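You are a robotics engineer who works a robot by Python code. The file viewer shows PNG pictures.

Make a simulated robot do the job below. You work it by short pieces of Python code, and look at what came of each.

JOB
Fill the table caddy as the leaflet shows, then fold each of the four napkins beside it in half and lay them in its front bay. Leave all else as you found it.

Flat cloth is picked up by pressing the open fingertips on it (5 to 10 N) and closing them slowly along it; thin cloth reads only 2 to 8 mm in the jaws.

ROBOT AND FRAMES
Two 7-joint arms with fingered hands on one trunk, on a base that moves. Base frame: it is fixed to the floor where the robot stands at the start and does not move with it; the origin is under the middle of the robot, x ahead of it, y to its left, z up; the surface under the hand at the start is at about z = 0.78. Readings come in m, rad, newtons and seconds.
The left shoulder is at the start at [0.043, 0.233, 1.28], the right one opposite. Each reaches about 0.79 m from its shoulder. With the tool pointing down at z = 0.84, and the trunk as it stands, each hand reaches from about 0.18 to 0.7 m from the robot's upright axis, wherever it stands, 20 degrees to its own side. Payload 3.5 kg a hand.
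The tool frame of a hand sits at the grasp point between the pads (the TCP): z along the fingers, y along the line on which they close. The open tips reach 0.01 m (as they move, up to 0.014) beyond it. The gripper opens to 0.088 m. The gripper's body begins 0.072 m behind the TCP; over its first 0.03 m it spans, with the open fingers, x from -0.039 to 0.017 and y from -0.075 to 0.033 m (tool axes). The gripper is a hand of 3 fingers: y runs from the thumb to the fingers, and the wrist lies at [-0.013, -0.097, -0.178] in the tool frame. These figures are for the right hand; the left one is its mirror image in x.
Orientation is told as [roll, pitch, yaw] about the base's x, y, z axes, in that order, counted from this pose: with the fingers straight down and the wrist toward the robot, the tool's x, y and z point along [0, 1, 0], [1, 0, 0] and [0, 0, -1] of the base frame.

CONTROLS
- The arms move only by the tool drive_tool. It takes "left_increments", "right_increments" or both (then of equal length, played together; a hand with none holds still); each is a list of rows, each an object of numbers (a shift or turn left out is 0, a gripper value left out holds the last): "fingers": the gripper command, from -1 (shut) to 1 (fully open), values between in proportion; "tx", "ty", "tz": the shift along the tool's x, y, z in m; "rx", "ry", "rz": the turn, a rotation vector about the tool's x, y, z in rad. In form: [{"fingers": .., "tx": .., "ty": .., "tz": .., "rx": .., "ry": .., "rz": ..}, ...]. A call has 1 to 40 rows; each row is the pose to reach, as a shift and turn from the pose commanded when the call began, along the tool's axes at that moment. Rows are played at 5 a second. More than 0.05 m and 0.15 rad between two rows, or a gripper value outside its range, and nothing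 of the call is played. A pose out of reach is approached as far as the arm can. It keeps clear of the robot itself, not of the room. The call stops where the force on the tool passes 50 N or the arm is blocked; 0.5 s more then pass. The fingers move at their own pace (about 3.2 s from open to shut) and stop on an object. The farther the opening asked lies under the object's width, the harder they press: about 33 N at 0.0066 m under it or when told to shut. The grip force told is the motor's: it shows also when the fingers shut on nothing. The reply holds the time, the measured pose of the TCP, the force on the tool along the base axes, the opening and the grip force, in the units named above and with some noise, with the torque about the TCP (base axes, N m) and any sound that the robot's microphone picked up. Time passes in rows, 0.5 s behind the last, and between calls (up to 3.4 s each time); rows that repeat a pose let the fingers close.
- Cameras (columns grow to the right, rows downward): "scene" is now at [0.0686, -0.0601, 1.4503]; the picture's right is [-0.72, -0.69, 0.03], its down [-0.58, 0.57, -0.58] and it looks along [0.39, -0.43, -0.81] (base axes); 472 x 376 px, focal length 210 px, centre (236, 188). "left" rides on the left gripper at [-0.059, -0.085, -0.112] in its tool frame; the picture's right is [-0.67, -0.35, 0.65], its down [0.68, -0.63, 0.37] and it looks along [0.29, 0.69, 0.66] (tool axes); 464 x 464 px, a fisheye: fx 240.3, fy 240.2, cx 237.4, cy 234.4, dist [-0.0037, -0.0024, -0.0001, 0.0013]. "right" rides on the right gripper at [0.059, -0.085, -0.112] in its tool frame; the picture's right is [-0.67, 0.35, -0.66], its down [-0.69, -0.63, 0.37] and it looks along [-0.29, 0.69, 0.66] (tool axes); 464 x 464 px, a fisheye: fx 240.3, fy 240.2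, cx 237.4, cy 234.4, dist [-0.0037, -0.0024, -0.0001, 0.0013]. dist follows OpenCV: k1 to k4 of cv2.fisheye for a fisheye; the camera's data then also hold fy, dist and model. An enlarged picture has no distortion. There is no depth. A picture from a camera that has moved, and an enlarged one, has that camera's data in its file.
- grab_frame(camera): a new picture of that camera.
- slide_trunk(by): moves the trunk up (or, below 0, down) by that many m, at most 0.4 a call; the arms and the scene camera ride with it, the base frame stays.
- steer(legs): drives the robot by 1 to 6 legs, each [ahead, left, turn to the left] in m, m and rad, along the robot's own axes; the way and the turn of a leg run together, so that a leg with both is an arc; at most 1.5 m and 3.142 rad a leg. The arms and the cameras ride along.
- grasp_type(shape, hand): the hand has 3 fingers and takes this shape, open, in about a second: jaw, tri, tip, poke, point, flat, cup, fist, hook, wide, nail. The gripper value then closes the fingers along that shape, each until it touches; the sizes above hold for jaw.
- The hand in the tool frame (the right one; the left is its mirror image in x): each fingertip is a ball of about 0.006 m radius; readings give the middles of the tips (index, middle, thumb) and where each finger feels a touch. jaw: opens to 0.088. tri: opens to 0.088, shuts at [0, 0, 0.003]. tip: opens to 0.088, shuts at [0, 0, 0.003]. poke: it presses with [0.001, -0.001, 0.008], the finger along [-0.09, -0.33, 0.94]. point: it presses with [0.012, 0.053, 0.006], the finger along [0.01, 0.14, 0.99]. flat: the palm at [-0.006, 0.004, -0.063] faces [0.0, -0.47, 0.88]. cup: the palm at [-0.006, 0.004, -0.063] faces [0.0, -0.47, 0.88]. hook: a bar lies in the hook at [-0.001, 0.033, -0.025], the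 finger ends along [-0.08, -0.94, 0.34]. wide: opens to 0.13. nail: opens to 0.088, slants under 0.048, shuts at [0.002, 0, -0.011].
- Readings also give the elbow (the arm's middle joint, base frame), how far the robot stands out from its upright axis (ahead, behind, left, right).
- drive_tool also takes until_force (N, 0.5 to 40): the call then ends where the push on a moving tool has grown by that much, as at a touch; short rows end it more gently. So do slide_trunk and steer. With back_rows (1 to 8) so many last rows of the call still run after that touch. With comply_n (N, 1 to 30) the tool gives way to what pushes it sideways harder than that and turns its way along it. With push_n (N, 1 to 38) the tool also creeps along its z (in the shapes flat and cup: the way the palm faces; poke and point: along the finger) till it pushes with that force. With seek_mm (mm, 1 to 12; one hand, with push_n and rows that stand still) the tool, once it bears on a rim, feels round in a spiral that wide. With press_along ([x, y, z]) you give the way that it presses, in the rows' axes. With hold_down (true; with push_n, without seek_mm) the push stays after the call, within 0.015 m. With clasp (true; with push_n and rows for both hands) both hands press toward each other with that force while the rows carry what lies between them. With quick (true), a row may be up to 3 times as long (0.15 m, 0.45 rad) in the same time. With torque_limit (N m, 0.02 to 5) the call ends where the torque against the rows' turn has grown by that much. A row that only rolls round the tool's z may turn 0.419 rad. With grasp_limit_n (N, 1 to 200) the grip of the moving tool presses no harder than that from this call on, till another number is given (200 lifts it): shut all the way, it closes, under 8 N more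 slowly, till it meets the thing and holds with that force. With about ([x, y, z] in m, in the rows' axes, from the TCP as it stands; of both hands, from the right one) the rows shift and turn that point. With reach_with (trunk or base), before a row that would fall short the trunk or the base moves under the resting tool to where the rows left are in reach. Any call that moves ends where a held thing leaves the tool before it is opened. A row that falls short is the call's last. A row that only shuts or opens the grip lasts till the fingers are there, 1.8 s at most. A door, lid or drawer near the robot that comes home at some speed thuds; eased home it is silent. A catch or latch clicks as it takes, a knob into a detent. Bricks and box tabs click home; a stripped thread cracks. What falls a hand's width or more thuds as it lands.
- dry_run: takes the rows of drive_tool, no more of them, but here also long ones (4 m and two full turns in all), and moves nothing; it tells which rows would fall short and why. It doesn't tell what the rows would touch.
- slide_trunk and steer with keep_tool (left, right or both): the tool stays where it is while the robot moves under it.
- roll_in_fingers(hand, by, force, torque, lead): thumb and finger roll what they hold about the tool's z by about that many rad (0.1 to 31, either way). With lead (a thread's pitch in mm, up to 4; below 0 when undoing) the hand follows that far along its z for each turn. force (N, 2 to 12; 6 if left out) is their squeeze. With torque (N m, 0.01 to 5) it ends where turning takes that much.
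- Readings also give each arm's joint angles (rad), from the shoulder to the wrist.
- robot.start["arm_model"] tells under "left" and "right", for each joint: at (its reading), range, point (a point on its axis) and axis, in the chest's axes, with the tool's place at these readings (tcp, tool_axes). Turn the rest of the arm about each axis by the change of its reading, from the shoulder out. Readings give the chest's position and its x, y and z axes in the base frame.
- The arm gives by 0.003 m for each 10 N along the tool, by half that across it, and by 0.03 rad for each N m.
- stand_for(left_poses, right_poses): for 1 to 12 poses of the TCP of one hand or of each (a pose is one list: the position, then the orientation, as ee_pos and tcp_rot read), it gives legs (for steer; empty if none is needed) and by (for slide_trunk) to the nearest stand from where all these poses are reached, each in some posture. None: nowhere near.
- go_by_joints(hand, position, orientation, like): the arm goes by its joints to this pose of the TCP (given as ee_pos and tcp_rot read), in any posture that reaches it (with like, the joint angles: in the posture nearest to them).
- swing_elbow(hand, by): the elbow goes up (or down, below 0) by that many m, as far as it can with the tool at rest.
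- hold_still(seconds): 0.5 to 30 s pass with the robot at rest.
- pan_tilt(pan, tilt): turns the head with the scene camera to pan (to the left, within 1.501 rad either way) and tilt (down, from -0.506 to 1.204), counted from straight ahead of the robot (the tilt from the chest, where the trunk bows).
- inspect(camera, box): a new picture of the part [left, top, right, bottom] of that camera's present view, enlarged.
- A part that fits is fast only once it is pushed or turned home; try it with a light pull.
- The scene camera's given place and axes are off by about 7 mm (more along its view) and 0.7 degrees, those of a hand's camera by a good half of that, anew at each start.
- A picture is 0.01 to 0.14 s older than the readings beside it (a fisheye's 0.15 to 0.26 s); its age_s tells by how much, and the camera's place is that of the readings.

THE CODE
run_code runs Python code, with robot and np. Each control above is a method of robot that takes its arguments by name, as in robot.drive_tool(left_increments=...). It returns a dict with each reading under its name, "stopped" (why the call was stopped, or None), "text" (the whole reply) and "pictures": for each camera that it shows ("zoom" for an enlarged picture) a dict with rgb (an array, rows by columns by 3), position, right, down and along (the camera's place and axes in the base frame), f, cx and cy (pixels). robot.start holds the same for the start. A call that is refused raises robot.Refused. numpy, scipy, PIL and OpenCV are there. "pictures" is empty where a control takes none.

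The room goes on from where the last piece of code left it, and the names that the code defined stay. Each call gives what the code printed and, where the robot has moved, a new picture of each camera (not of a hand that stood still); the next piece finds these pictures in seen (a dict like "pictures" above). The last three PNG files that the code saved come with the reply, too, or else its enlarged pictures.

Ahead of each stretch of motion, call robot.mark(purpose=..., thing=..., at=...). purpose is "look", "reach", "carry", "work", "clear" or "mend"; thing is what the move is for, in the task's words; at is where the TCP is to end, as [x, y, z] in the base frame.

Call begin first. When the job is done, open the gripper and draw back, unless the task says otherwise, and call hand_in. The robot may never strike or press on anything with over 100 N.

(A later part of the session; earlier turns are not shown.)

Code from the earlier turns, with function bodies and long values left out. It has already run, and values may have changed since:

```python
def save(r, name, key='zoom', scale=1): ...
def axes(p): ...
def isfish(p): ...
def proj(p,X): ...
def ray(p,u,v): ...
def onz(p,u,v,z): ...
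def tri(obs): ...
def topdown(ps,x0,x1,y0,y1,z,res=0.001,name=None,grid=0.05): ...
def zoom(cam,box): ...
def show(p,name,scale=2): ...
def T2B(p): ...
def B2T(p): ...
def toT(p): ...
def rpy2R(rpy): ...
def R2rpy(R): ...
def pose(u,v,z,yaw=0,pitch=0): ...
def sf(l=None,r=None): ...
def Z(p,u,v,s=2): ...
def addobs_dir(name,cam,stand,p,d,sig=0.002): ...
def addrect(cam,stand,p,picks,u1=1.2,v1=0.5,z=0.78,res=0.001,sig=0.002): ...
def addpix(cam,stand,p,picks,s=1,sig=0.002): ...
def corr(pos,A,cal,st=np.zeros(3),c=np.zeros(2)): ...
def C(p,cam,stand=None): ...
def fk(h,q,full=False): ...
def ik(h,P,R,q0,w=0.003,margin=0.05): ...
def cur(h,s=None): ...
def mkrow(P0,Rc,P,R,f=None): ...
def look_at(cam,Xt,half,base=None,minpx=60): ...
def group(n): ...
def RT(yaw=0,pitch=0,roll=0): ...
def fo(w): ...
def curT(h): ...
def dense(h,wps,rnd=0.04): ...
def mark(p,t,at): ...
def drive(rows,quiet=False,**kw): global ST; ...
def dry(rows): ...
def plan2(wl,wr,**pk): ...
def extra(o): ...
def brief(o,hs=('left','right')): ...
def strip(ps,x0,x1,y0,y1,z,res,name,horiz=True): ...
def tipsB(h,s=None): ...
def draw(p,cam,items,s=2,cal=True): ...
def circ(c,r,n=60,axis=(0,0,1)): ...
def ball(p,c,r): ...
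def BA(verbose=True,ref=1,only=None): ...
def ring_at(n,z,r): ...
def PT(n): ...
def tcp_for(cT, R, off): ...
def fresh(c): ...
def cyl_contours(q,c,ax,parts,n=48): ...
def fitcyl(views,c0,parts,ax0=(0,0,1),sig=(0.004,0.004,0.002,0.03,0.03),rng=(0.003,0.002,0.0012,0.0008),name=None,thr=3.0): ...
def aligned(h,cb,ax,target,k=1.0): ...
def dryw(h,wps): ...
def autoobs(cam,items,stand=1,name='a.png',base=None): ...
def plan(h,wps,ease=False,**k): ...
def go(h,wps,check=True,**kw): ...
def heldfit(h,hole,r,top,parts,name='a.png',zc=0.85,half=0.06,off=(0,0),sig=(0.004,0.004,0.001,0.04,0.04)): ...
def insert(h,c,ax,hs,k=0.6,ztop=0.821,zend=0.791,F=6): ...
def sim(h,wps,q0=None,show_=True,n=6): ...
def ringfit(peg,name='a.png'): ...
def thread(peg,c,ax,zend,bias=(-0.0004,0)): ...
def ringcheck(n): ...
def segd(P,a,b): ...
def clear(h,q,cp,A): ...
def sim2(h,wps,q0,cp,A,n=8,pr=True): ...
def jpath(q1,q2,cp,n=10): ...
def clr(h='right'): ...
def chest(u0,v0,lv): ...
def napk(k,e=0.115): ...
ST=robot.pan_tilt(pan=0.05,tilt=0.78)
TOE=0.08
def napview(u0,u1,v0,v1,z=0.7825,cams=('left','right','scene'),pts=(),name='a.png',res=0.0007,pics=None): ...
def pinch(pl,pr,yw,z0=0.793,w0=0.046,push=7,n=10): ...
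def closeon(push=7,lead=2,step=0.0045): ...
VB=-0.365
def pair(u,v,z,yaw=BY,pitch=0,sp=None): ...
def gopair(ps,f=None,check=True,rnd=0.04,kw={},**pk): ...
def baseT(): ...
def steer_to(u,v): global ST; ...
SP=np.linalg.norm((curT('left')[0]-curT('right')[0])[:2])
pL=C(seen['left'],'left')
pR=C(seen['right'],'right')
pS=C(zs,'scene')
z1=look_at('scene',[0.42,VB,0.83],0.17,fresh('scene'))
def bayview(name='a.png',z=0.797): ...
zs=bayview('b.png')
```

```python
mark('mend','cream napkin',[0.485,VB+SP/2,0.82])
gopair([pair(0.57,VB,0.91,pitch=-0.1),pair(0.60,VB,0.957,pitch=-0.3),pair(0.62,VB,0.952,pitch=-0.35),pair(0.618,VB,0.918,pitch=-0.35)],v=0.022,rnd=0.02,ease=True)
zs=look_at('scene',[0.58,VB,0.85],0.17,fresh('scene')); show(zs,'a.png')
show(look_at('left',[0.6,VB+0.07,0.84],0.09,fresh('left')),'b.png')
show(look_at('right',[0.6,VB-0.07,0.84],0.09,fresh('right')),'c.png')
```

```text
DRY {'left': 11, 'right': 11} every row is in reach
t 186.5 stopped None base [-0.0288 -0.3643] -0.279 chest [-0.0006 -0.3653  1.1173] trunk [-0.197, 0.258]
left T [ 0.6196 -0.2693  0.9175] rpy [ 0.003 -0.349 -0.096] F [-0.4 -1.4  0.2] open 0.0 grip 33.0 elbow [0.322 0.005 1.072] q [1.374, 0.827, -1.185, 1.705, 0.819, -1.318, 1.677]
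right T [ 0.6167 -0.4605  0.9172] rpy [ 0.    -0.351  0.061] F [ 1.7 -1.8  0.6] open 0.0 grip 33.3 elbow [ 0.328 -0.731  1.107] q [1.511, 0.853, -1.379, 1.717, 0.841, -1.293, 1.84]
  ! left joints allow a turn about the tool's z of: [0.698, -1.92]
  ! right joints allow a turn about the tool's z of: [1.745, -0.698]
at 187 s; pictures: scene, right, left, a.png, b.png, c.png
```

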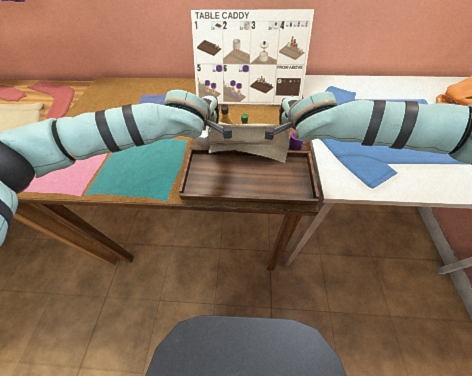

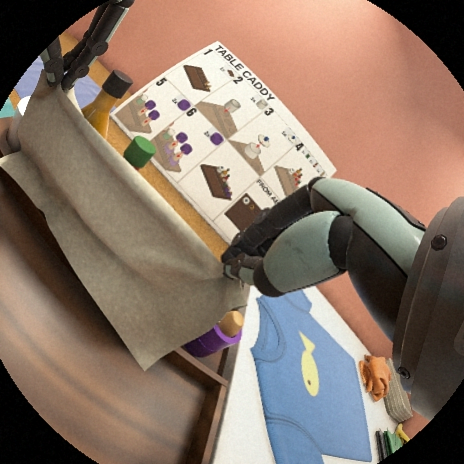

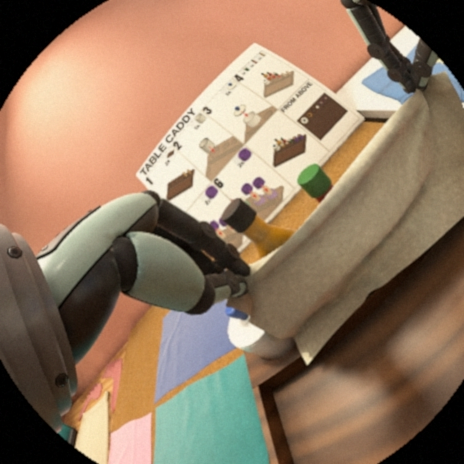

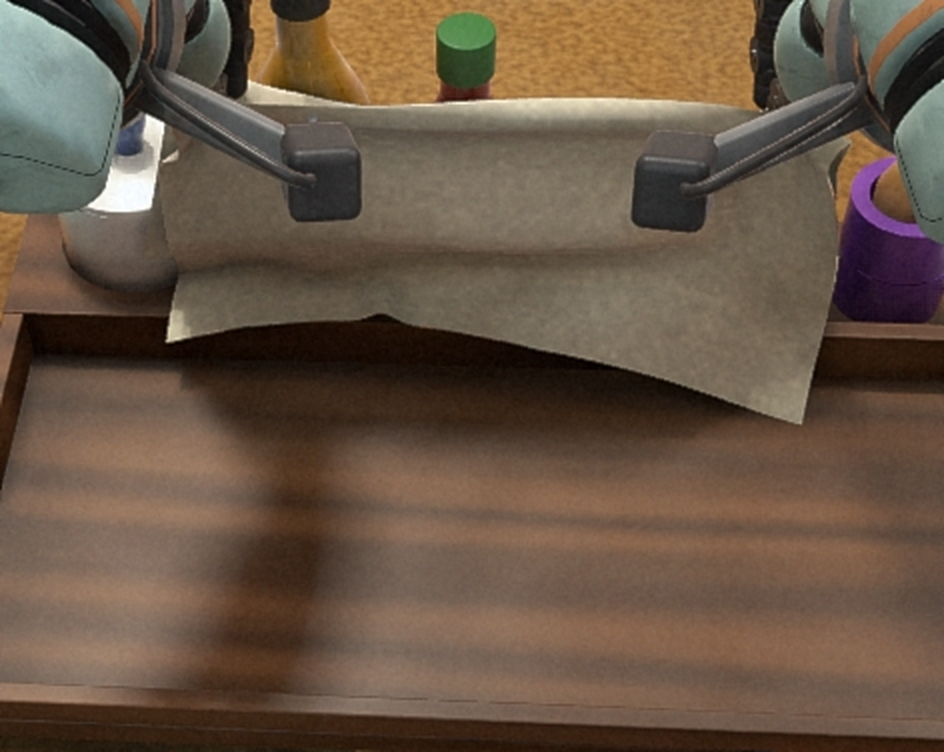

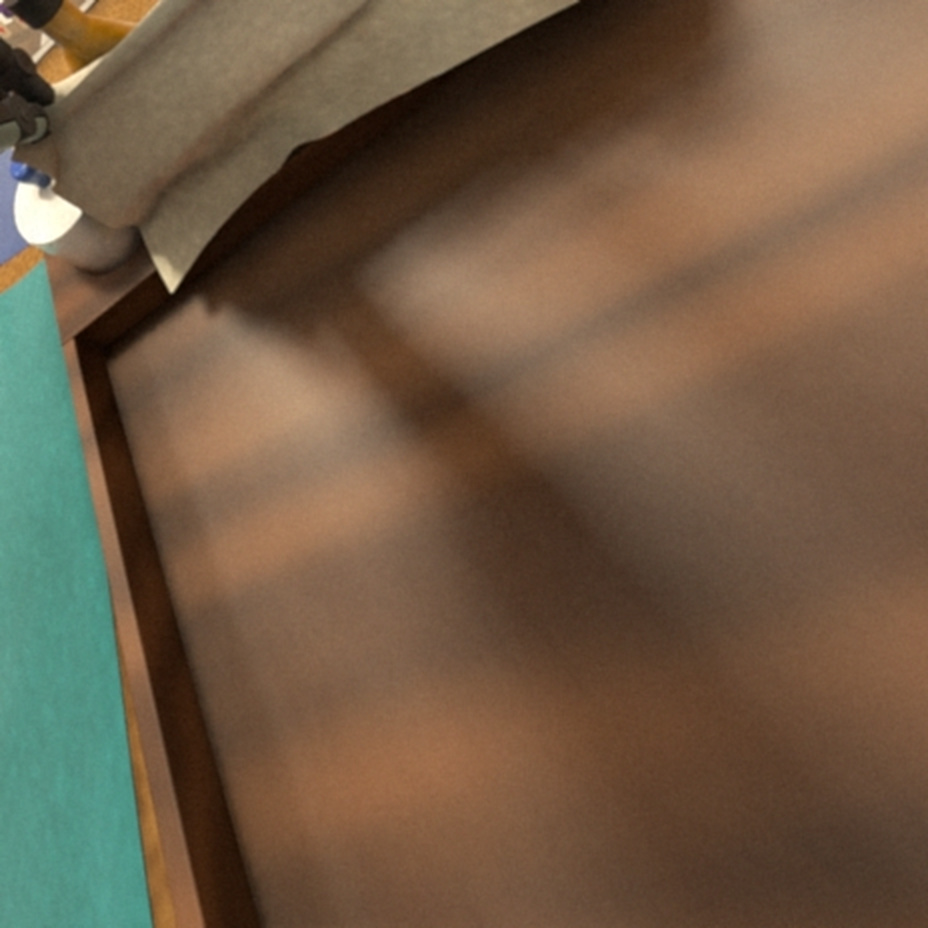

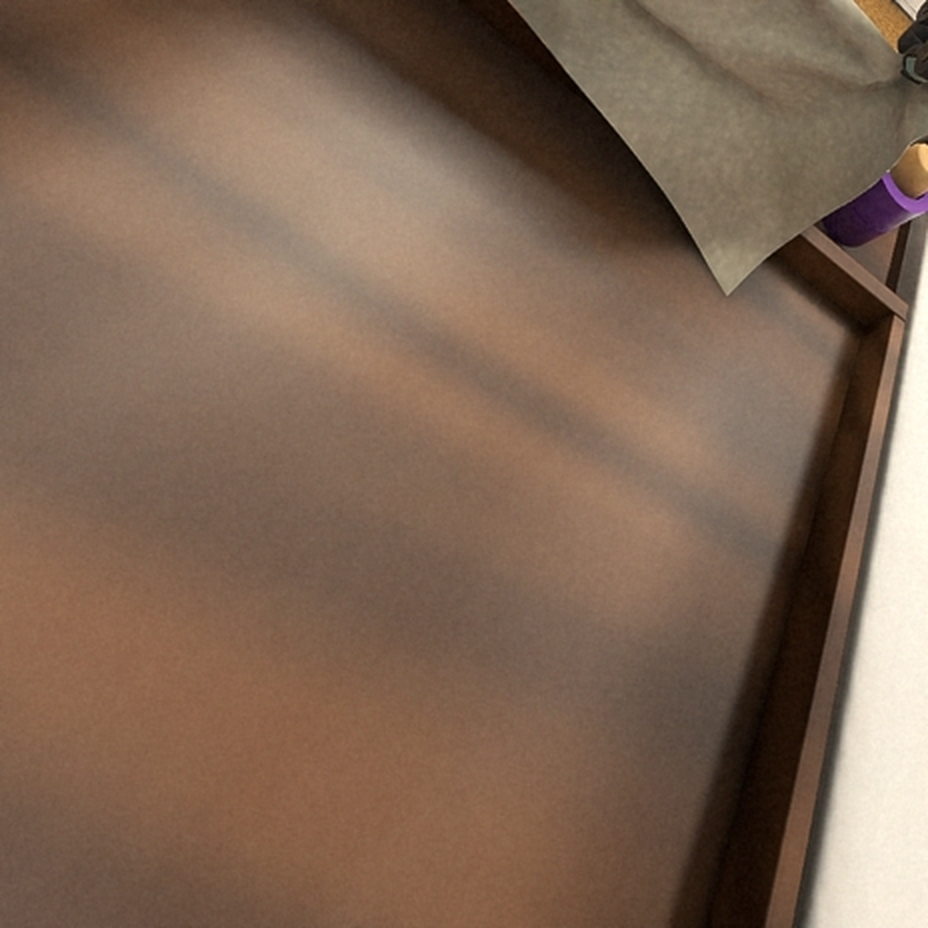

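```python
gopair([pair(0.603,VB,0.933,pitch=-0.35),pair(0.585,VB,0.912,pitch=-0.35),pair(0.545,VB,0.878,pitch=-0.38),pair(0.515,VB,0.85,pitch=-0.4)],v=0.012,rnd=0.012,ease=True)
zs=look_at('scene',[0.55,VB,0.82],0.17,fresh('scene')); show(zs,'a.png')
```

```text
DRY {'left': 13, 'right': 13} every row is in reach
t 189.5 stopped None base [-0.0288 -0.3643] -0.279 chest [-0.002  -0.3654  1.1188] trunk [-0.197, 0.258]
left T [ 0.5171 -0.2691  0.8501] rpy [-0.002 -0.401 -0.098] F [ 0.4 -1.7  1.7] open 0.0 grip 33.0 elbow [0.288 0.035 1.02 ] q [1.141, 0.867, -1.264, 2.053, 0.548, -1.546, 1.993]
right T [ 0.5122 -0.4609  0.85  ] rpy [ 0.003 -0.394  0.061] F [ 0.9 -0.7  0.3] open 0.0 grip 33.2 elbow [ 0.305 -0.757  1.053] q [1.29, 0.881, -1.438, 2.065, 0.611, -1.597, 2.176]
  ! left joints allow a turn about the tool's z of: [4.014, -1.571]
  ! right joints allow a turn about the tool's z of: [1.571, -4.014]
at 190 s; pictures: scene, right, left, a.png
```

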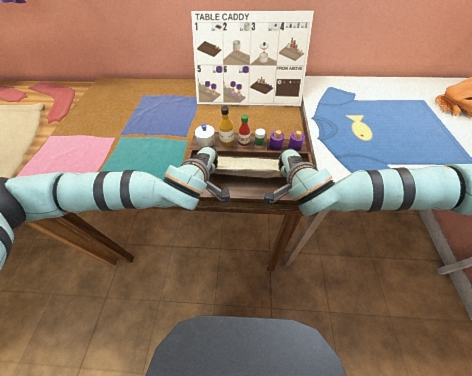

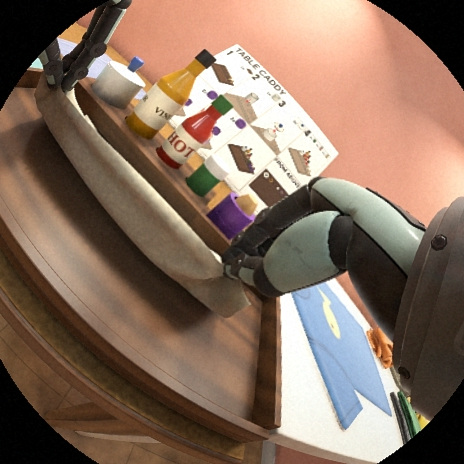

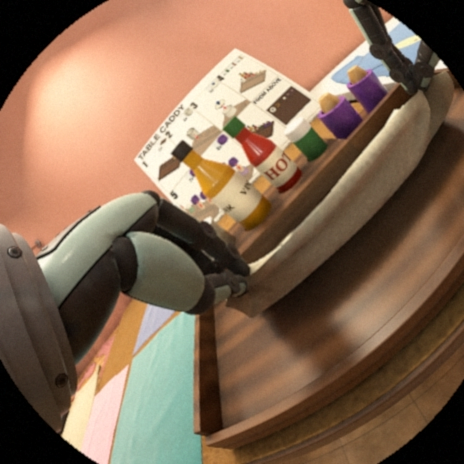

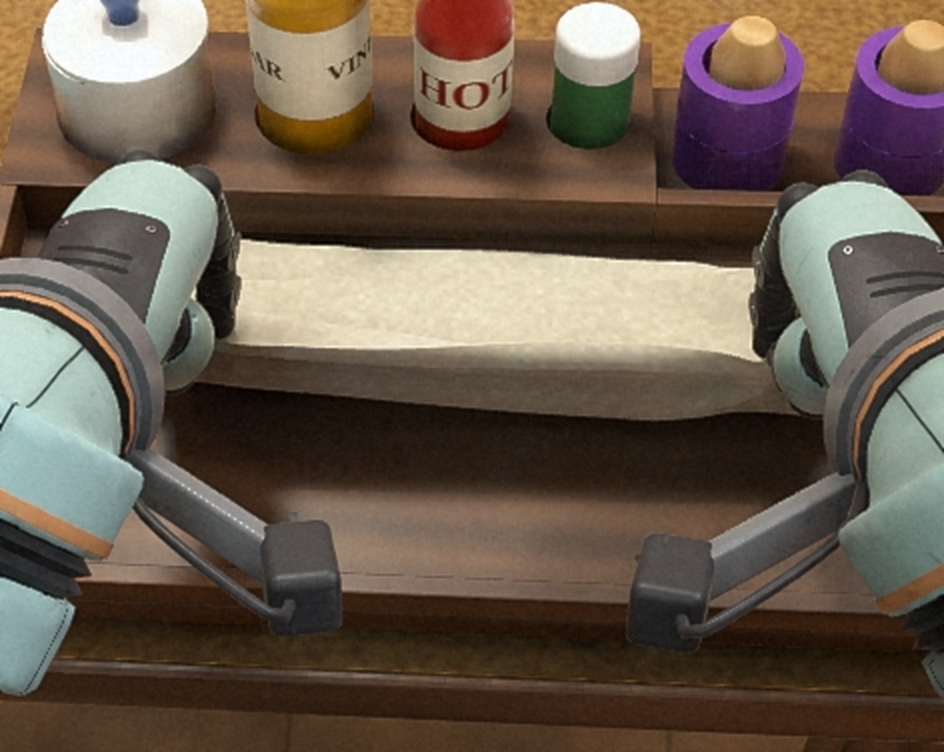

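```python
mark('carry','cream napkin',[0.49,VB+SP/2,0.814])
gopair([pair(0.497,VB,0.828,pitch=-0.42),pair(0.489,VB,0.813,pitch=-0.45)],v=0.01,rnd=0.01,ease=True)
zs=look_at('scene',[0.55,VB,0.80],0.13,fresh('scene')); show(zs,'a.png')
show(look_at('scene',[0.59,VB+0.09,0.80],0.05,minpx=30),'b.png'); show(look_at('scene',[0.59,VB-0.09,0.80],0.05,minpx=30),'c.png')
```

```text
DRY {'left': 6, 'right': 6} every row is in reach
t 191.2 stopped None base [-0.0288 -0.3643] -0.279 chest [-0.0018 -0.3653  1.1182] trunk [-0.197, 0.258]
left T [ 0.4903 -0.2697  0.8133] rpy [-0.002 -0.445 -0.097] F [ 1.3 -0.   1.2] open 0.0 grip 33.2 elbow [0.27  0.036 0.988] q [1.026, 0.836, -1.309, 2.077, 0.363, -1.58, 2.063]
right T [ 0.4873 -0.4609  0.8133] rpy [-0.005 -0.452  0.065] F [ 1.1 -1.  -1.6] open 0.0 grip 33.0 elbow [ 0.294 -0.756  1.019] q [1.185, 0.84, -1.497, 2.082, 0.435, -1.677, 2.274]
  ! left joints allow a turn about the tool's z of: [4.014, -1.571]
  ! right joints allow a turn about the tool's z of: [1.571, -4.014]
at 191 s; pictures: scene, right, left, a.png, b.png, c.png
```

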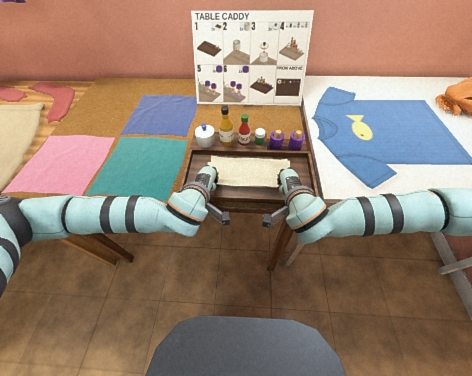

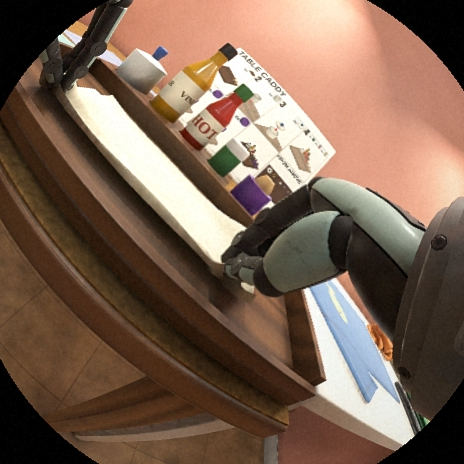

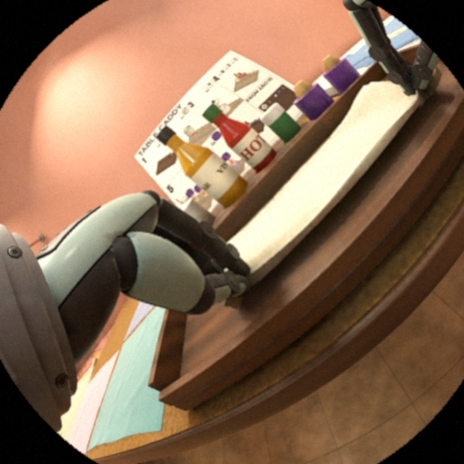

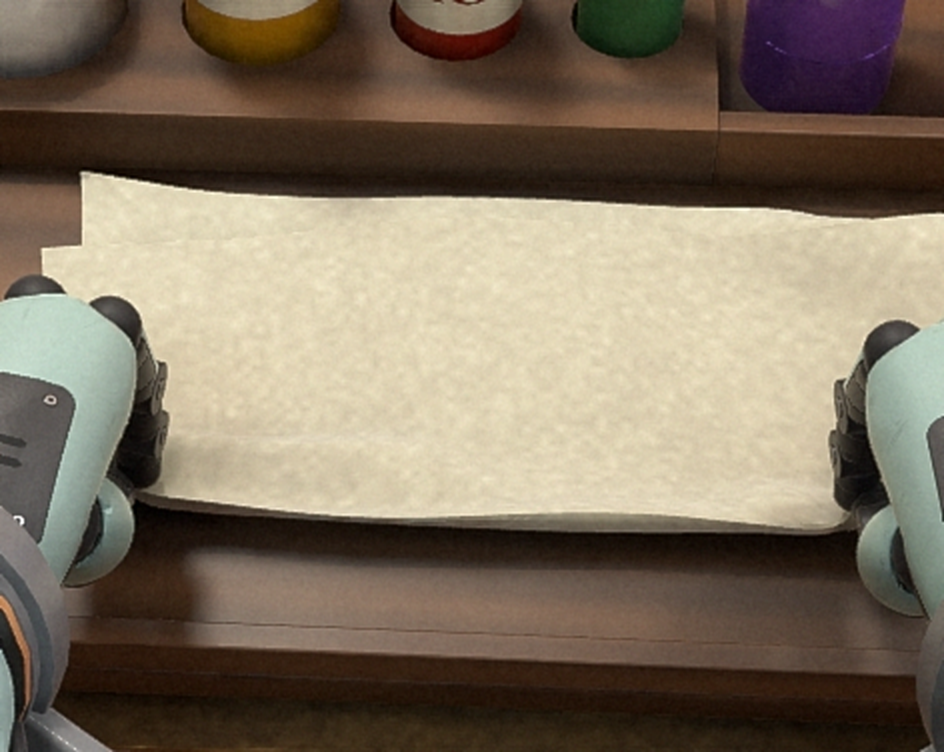

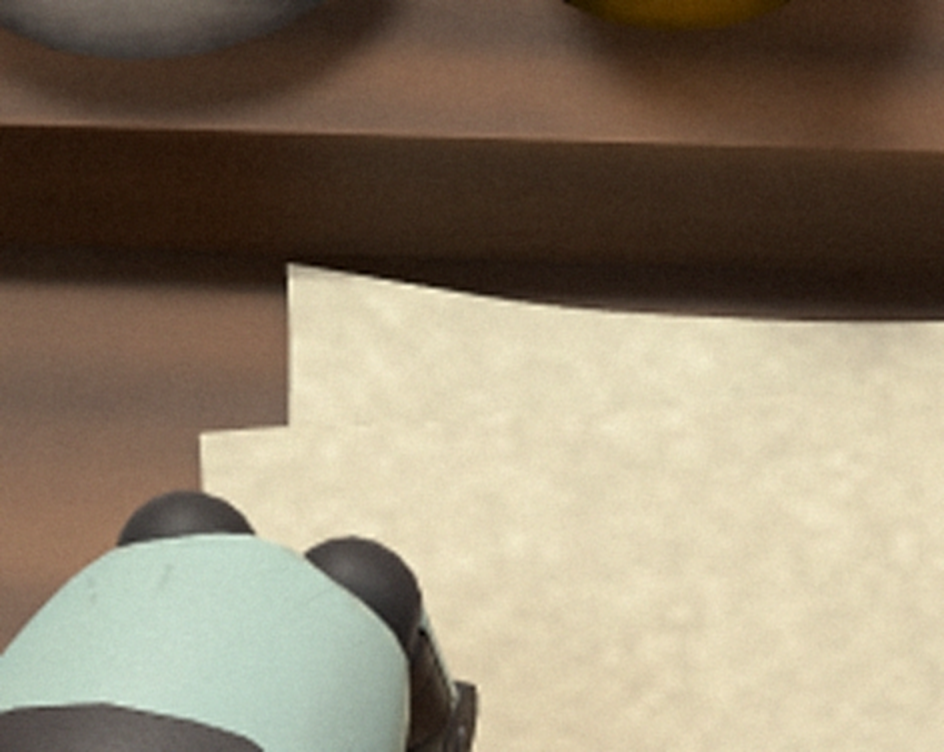

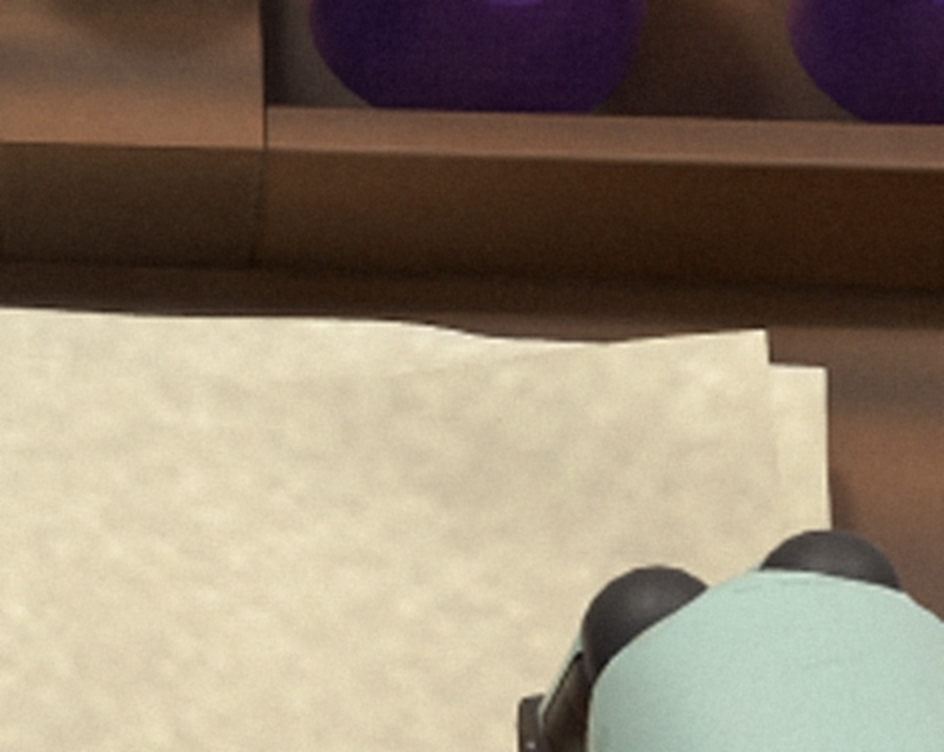

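```python
mark('clear','cream napkin',[0.47,VB+SP/2,0.89])
r=[{'fingers':fo(0.026)}]; drive({'left':r,'right':r},quiet=True)
gopair([pair(0.483,VB,0.838,pitch=-0.42),pair(0.50,VB,0.90,pitch=-0.15)],f=fo(0.036),v=0.025,rnd=0.02,ease=True)
zs=look_at('scene',[0.53,VB,0.80],0.17,fresh('scene')); show(zs,'a.png')
zs=bayview('b.png')
```

```text
DRY {'left': 7, 'right': 7} every row is in reach
t 194.9 stopped None base [-0.0288 -0.3643] -0.279 chest [-0.0016 -0.3654  1.1186] trunk [-0.197, 0.258]
left T [ 0.5019 -0.2699  0.8998] rpy [ 0.    -0.155 -0.099] F [0.3 0.4 1.3] open 0.0351 grip 0.1 elbow [0.304 0.033 1.064] q [1.288, 0.909, -1.141, 2.08, 1.086, -1.676, 1.885]
right T [ 0.498  -0.4612  0.9007] rpy [ 0.005 -0.154  0.054] F [-1.6 -2.4 -0.7] open 0.0365 grip 0.0 elbow [ 0.312 -0.76   1.103] q [1.442, 0.944, -1.323, 2.096, 1.107, -1.632, 2.035]
  ! left joints allow a turn about the tool's z of: [5.411, -0.698]
  ! right joints allow a turn about the tool's z of: [0.698, -5.411]
at 195 s; pictures: scene, right, left, a.png, b.png
```

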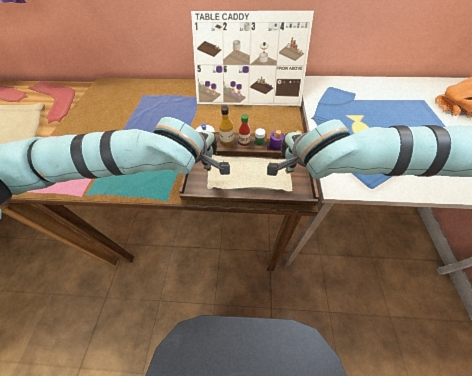

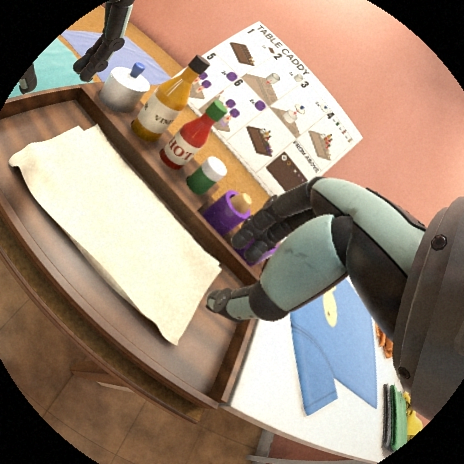

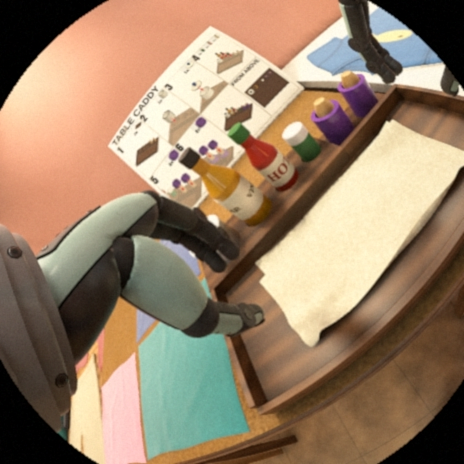

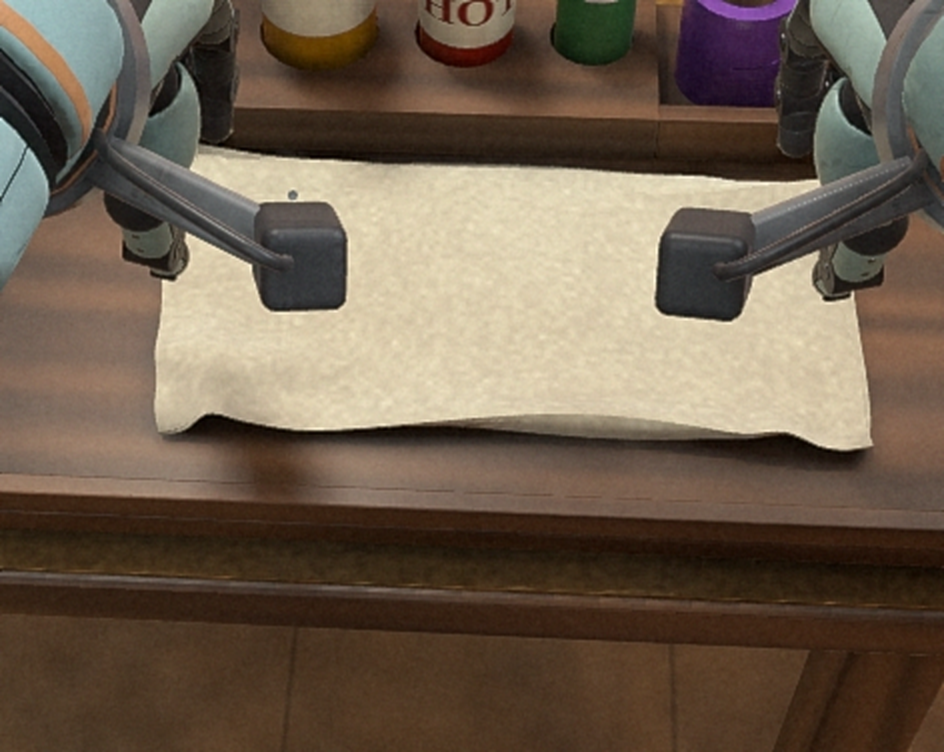

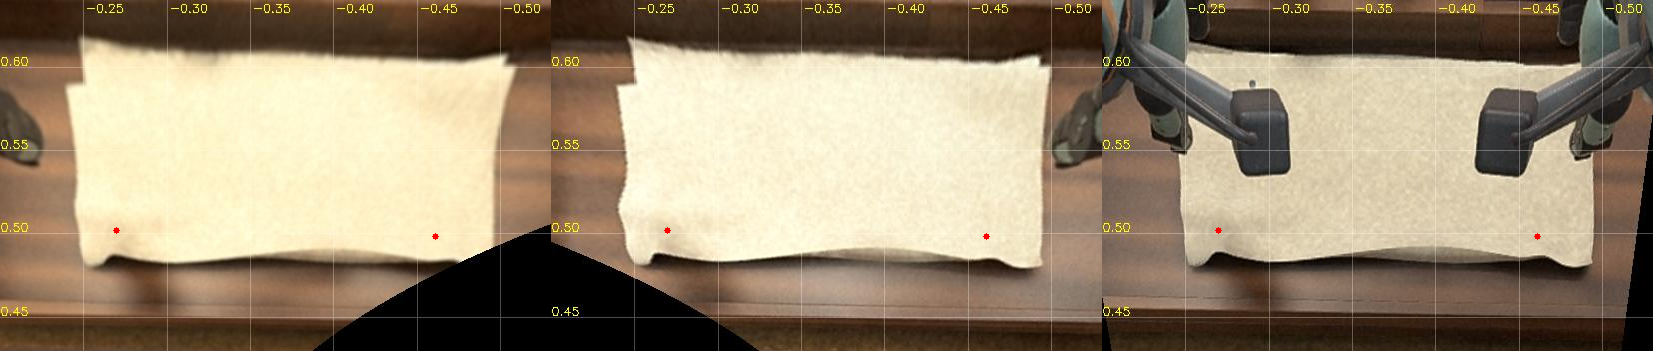

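```python
pl,pr,yw=napk('t'); print(pl,pr,yw)
mark('reach','teal napkin',[*pl[:2],0.79])
steer_to(-0.02,-0.03)
zs=look_at('scene',(pl+pr)/2,0.17,fresh('scene'))
napview(0.42,0.74,-0.18,0.14,pics={'scene':zs},pts=[pl,pr]+[PT('n_t'+s) for s in('FL','FR','NL','NR')],name='a.png')
```

```text
[0.5822 0.0733 0.7822] [ 0.5717 -0.1178  0.7823] -0.05533595327813513
t 197.5 stopped None base [-0.0187 -0.0327] -0.286 chest [ 0.0091 -0.0314  1.1187] trunk [-0.197, 0.257]
left T [0.5127 0.0639 0.8994] rpy [ 0.    -0.155 -0.101] F [ 0.2 -0.6  1. ] open 0.0351 grip 0.1 elbow [0.314 0.365 1.064] q [1.286, 0.909, -1.141, 2.08, 1.086, -1.674, 1.883]
right T [ 0.5088 -0.1275  0.9003] rpy [ 0.003 -0.155  0.053] F [ 0.9 -2.1  0.1] open 0.0365 grip 0.1 elbow [ 0.323 -0.427  1.102] q [1.442, 0.942, -1.325, 2.094, 1.105, -1.632, 2.035]
at 198 s; pictures: scene, right, left, a.png
```

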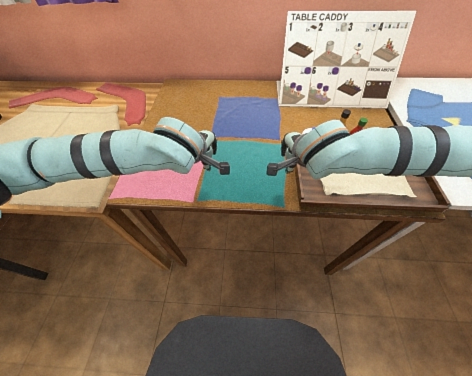

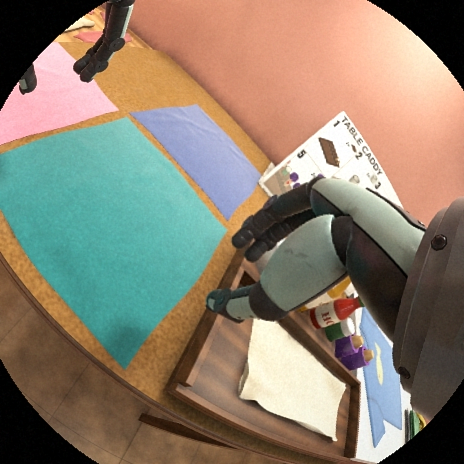

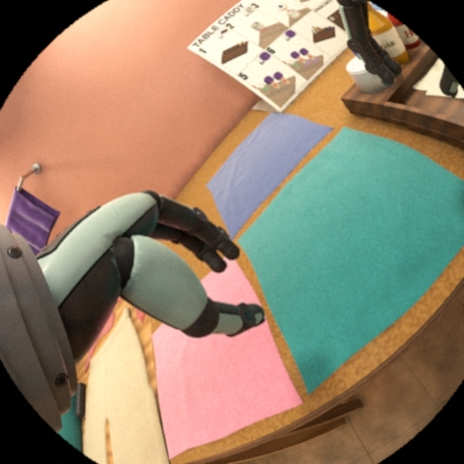

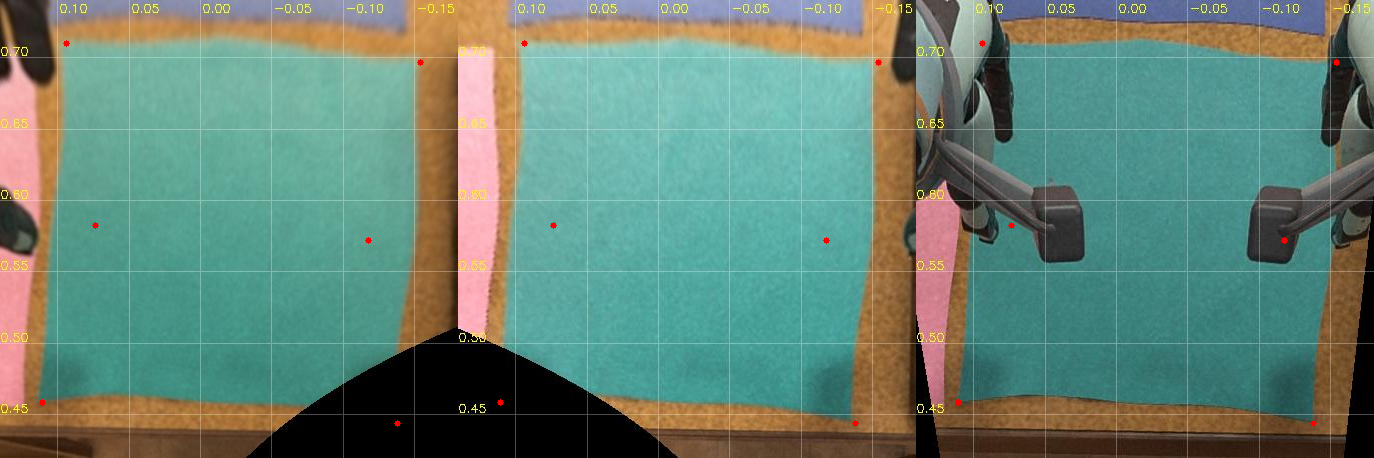

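```python
def pinch(pl,pr,yw,name,w0=0.036,push=7,via=None):
    mark('reach',name,[*pl[:2],0.79])
    wl=(via[0] if via else [])+[([pl[0]-0.004,pl[1],0.83],RT(yw-TOE),fo(w0),0.025),([*pl[:2],0.7925],)]
    wr=(via[1] if via else [])+[([pr[0]-0.004,pr[1],0.83],RT(yw+TOE),fo(w0),0.025),([*pr[:2],0.7925],)]
    rows=plan2(wl,wr,v=0.035,vend=0.005)
    assert dry(rows); drive(rows,quiet=True)
    mark('work',name,[*pl[:2],0.79])
    r=[{'fingers':fo(w0)}]*4; drive({'left':r,'right':r},push_n=push)
    r=[{'fingers':-1.0}]; drive({'left':r,'right':r})
    print(ST['left_fingertips'],ST['right_fingertips'])
pinch([0.571,0.071],[0.560,-0.121],yw,'teal napkin')
napview(0.42,0.74,-0.18,0.14,pts=[curT('left')[0],curT('right')[0]],name='c.png')
for h,n in(('left','a'),('right','b')): show(look_at(h,B2T(ST[h+'_ee_pos']),0.05,fresh(h)),n+'.png')
```

```text
DRY {'left': 6, 'right': 6} every row is in reach
t 200.5 stopped None base [-0.0187 -0.0327] -0.286 chest [ 0.007  -0.0324  1.1189] trunk [-0.197, 0.257]
left T [0.5705 0.0702 0.7907] rpy [ 0.002  0.004 -0.132] F [0.7 0.8 7.5] open 0.0354 grip 0.0 elbow [0.319 0.332 1.018] q [1.197, 0.745, -1.189, 1.602, 1.009, -1.302, 1.492]
right T [ 0.5599 -0.1216  0.7908] rpy [ 0.    -0.003  0.025] F [-0.6 -1.9  9.1] open 0.0342 grip 0.0 elbow [ 0.334 -0.384  1.043] q [1.319, 0.73, -1.363, 1.632, 1.025, -1.353, 1.772]
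  ! left_mean force: [0.78, -0.46, 4.24]
  ! right_mean force: [-0.64, -1.3, 5.76]
  ! right_touch: [-, -, [0.0031, -0.028, 0.0101]]
  ! left joints allow a turn about the tool's z of: [1.92, -1.396]
  ! right joints allow a turn about the tool's z of: [1.047, -0.698]
t 203.3 stopped stopped in row 1 (left hand): the held thing left the tool; the commanded pose is now the measured one base [-0.0186 -0.0328] -0.286 chest [ 0.0096 -0.0327  1.1186] trunk [-0.197, 0.257]
left T [0.5722 0.0696 0.7905] rpy [ 0.003 -0.002 -0.134] F [ 2.2 -0.5  6.3] open 0.0 grip 0.0 elbow [0.319 0.332 1.018] q [1.197, 0.745, -1.187, 1.609, 1.002, -1.306, 1.499]
right T [ 0.5603 -0.1208  0.7906] rpy [0.    0.    0.026] F [-1.1 -1.6 -2. ] open 0.0 grip 33.2 elbow [ 0.334 -0.384  1.044] q [1.321, 0.731, -1.361, 1.639, 1.03, -1.36, 1.775]
  ! left_mean force: [0.79, 0.35, 6.36]
  ! right_mean force: [-0.9, -0.9, 6.9]
  ! left joints allow a turn about the tool's z of: [1.92, -1.396]
  ! right joints allow a turn about the tool's z of: [1.047, -0.698]
  ! stopped in row 1 (left hand): the held thing left the tool; the commanded pose is now the measured one
[[-0.0048, -0.002, 0.0024], [0.0093, 0.0072, 0.0029], [0.0049, -0.0005, 0.0022]] [[0.0055, -0.0042, 0.0013], [-0.0098, 0.0035, 0.0015], [-0.0024, 0.0051, -0.0004]]
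at 208 s; pictures: scene, right, left, c.png, a.png, b.png
```

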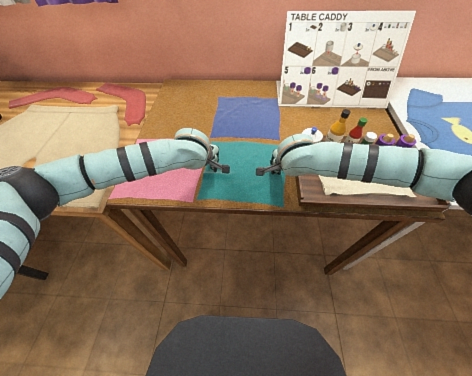

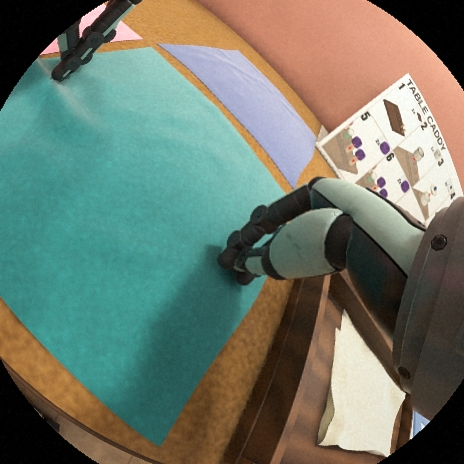

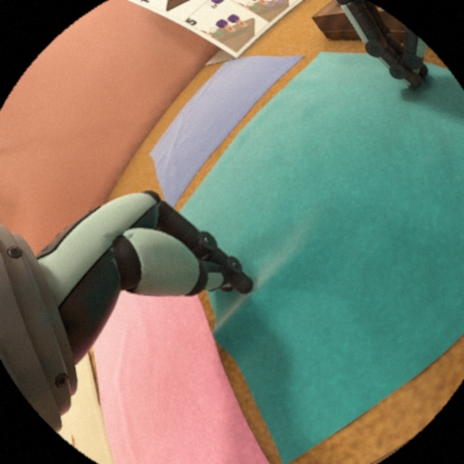

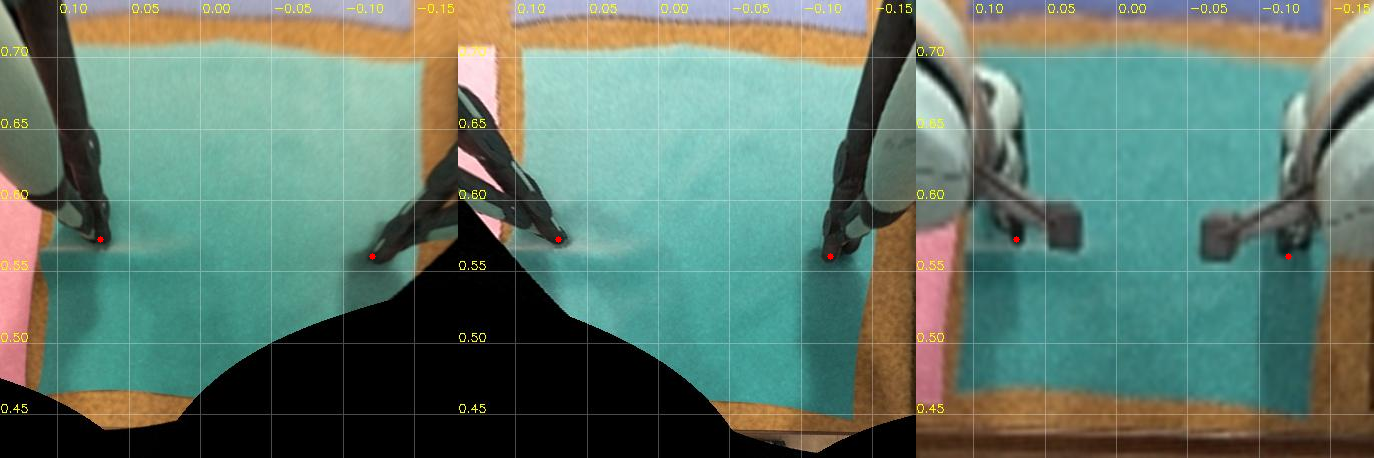

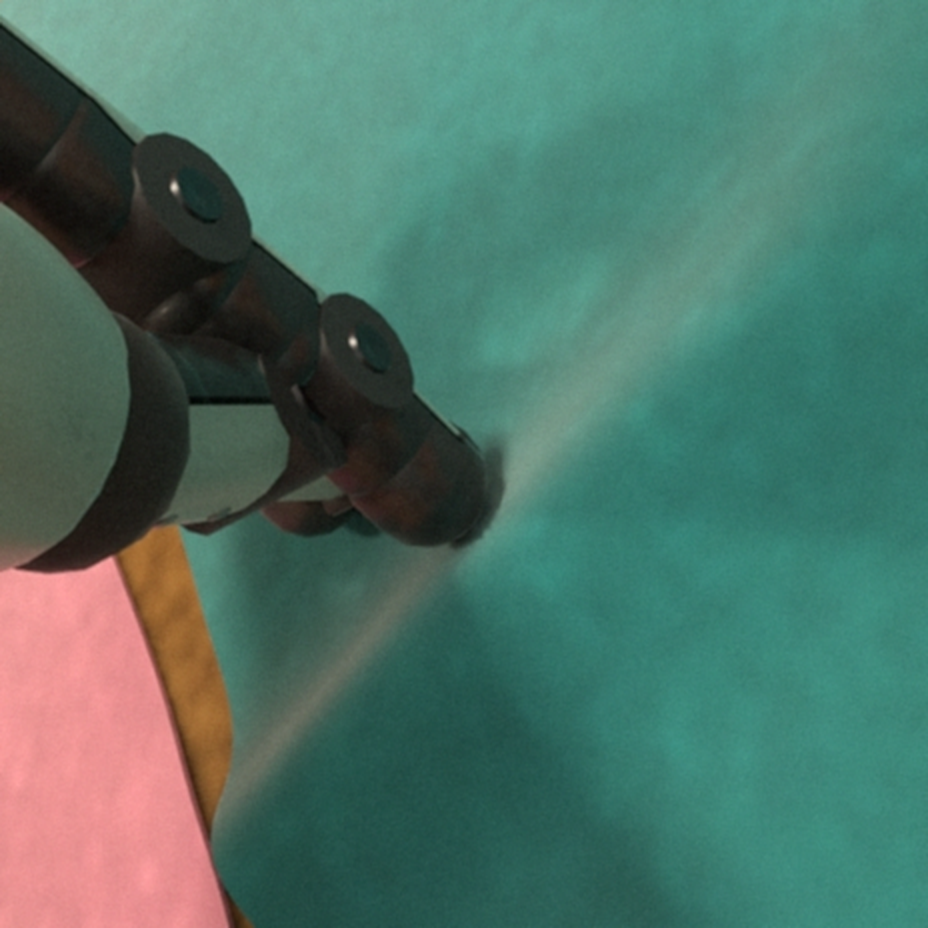

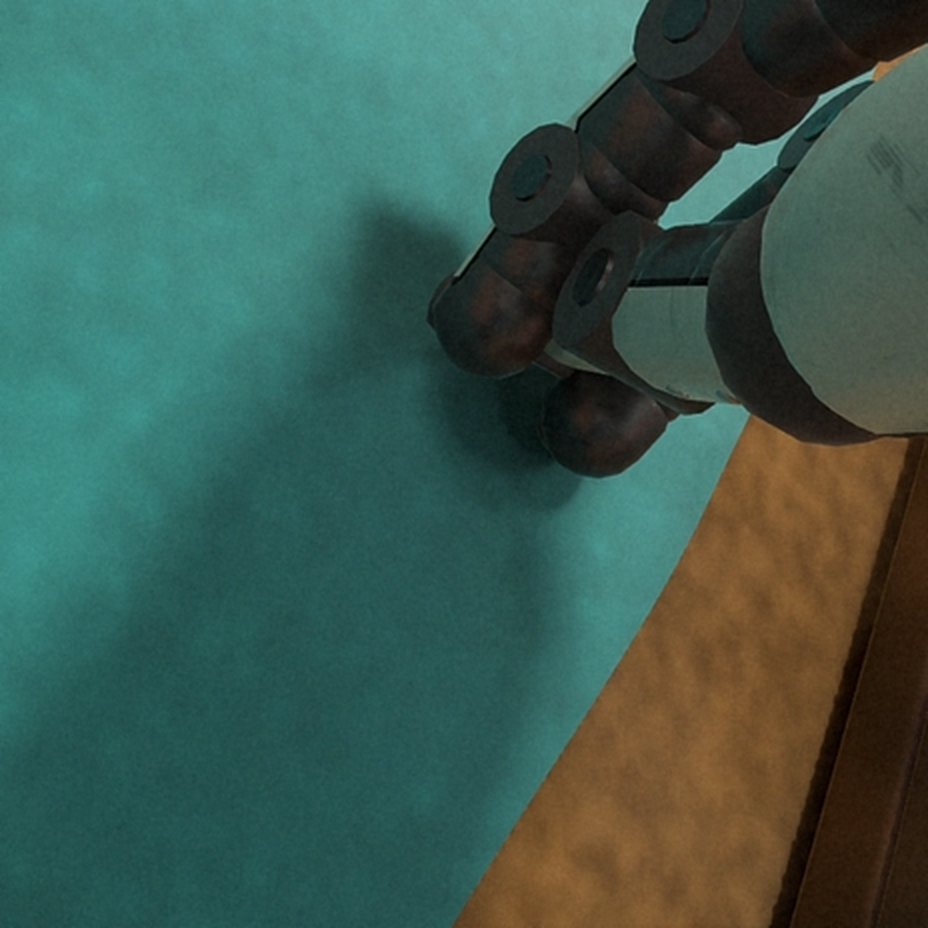

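```python
def closeslow(w0,push=9,lead=5,step=0.004):
    for it in range(6):
        ws={h:(w0 if it==0 else ST[h+'_opening']) for h in('left','right')}; n=max(2,int(np.ceil(max(ws.values())/step)))
        r={h:[{'fingers':float(f)} for f in [fo(ws[h])]*lead+list(np.linspace(fo(ws[h]),-1,n+1)[1:])+[-1]] for h in ws}
        drive(r,push_n=push,quiet=True)
        print(ST['stopped'],[(round(ST[h+'_ee_pos'][2],4),ST[h+'_opening'],ST[h+'_grasp_force'],ST[h+'_wrist_force'][2]) for h in ws])
        if ST['stopped'] is None or 'left the tool' not in ST['stopped']: break
        lead=0 if it else 1
    print(ST['left_fingertips'],ST['right_fingertips'])
def pinchview(u,v):
    napview(u-0.16,u+0.16,v-0.16,v+0.16,pts=[curT('left')[0],curT('right')[0]],name='c.png')
    for h,n in(('left','a'),('right','b')): show(look_at(h,B2T(ST[h+'_ee_pos']),0.05,fresh(h)),n+'.png',1.4)
pl=[0.568,0.071]; pr=[0.557,-0.121]
mark('mend','teal napkin',[*pl,0.79])
rows=plan2([([*pl,0.802],RT(yw-TOE),-1,0),([*pl,0.802],None,fo(0.048),0),([*pl,0.7925],)],[([*pr,0.802],RT(yw+TOE),-1,0),([*pr,0.802],None,fo(0.048),0),([*pr,0.7925],)],v=0.012,vend=0.005)
drive(rows,quiet=True); print(ST['stopped'],ST['left_opening'],ST['right_opening'])
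closeslow(0.048)
pinchview(0.58,-0.02)
```

```text
None 0.0493 0.0473
stopped in row 7 (right hand): the held thing left the tool; the commanded pose is now the measured one [(0.7896, 0.0188, 9.8, 2.1), (0.7905, 0.0377, 0.0, 5.7)]
stopped in row 12 (right hand): the held thing left the tool; the commanded pose is now the measured one [(0.7905, 0.0023, 33.1, 4.0), (0.7906, 0.0, 0.1, 6.9)]
None [(0.7903, 0.0009, 33.1, 9.2), (0.7857, 0.0, 33.1, 7.9)]
[[-0.0046, 0.0061, 0.003], [0.0092, 0.0011, 0.0], [-0.0004, -0.005, 0.0007]] [[0.0056, 0.0004, -0.002], [-0.0076, -0.0047, -0.0021], [-0.0009, 0.019, -0.0058]]
at 226 s; pictures: scene, right, left, c.png, a.png, b.png
```

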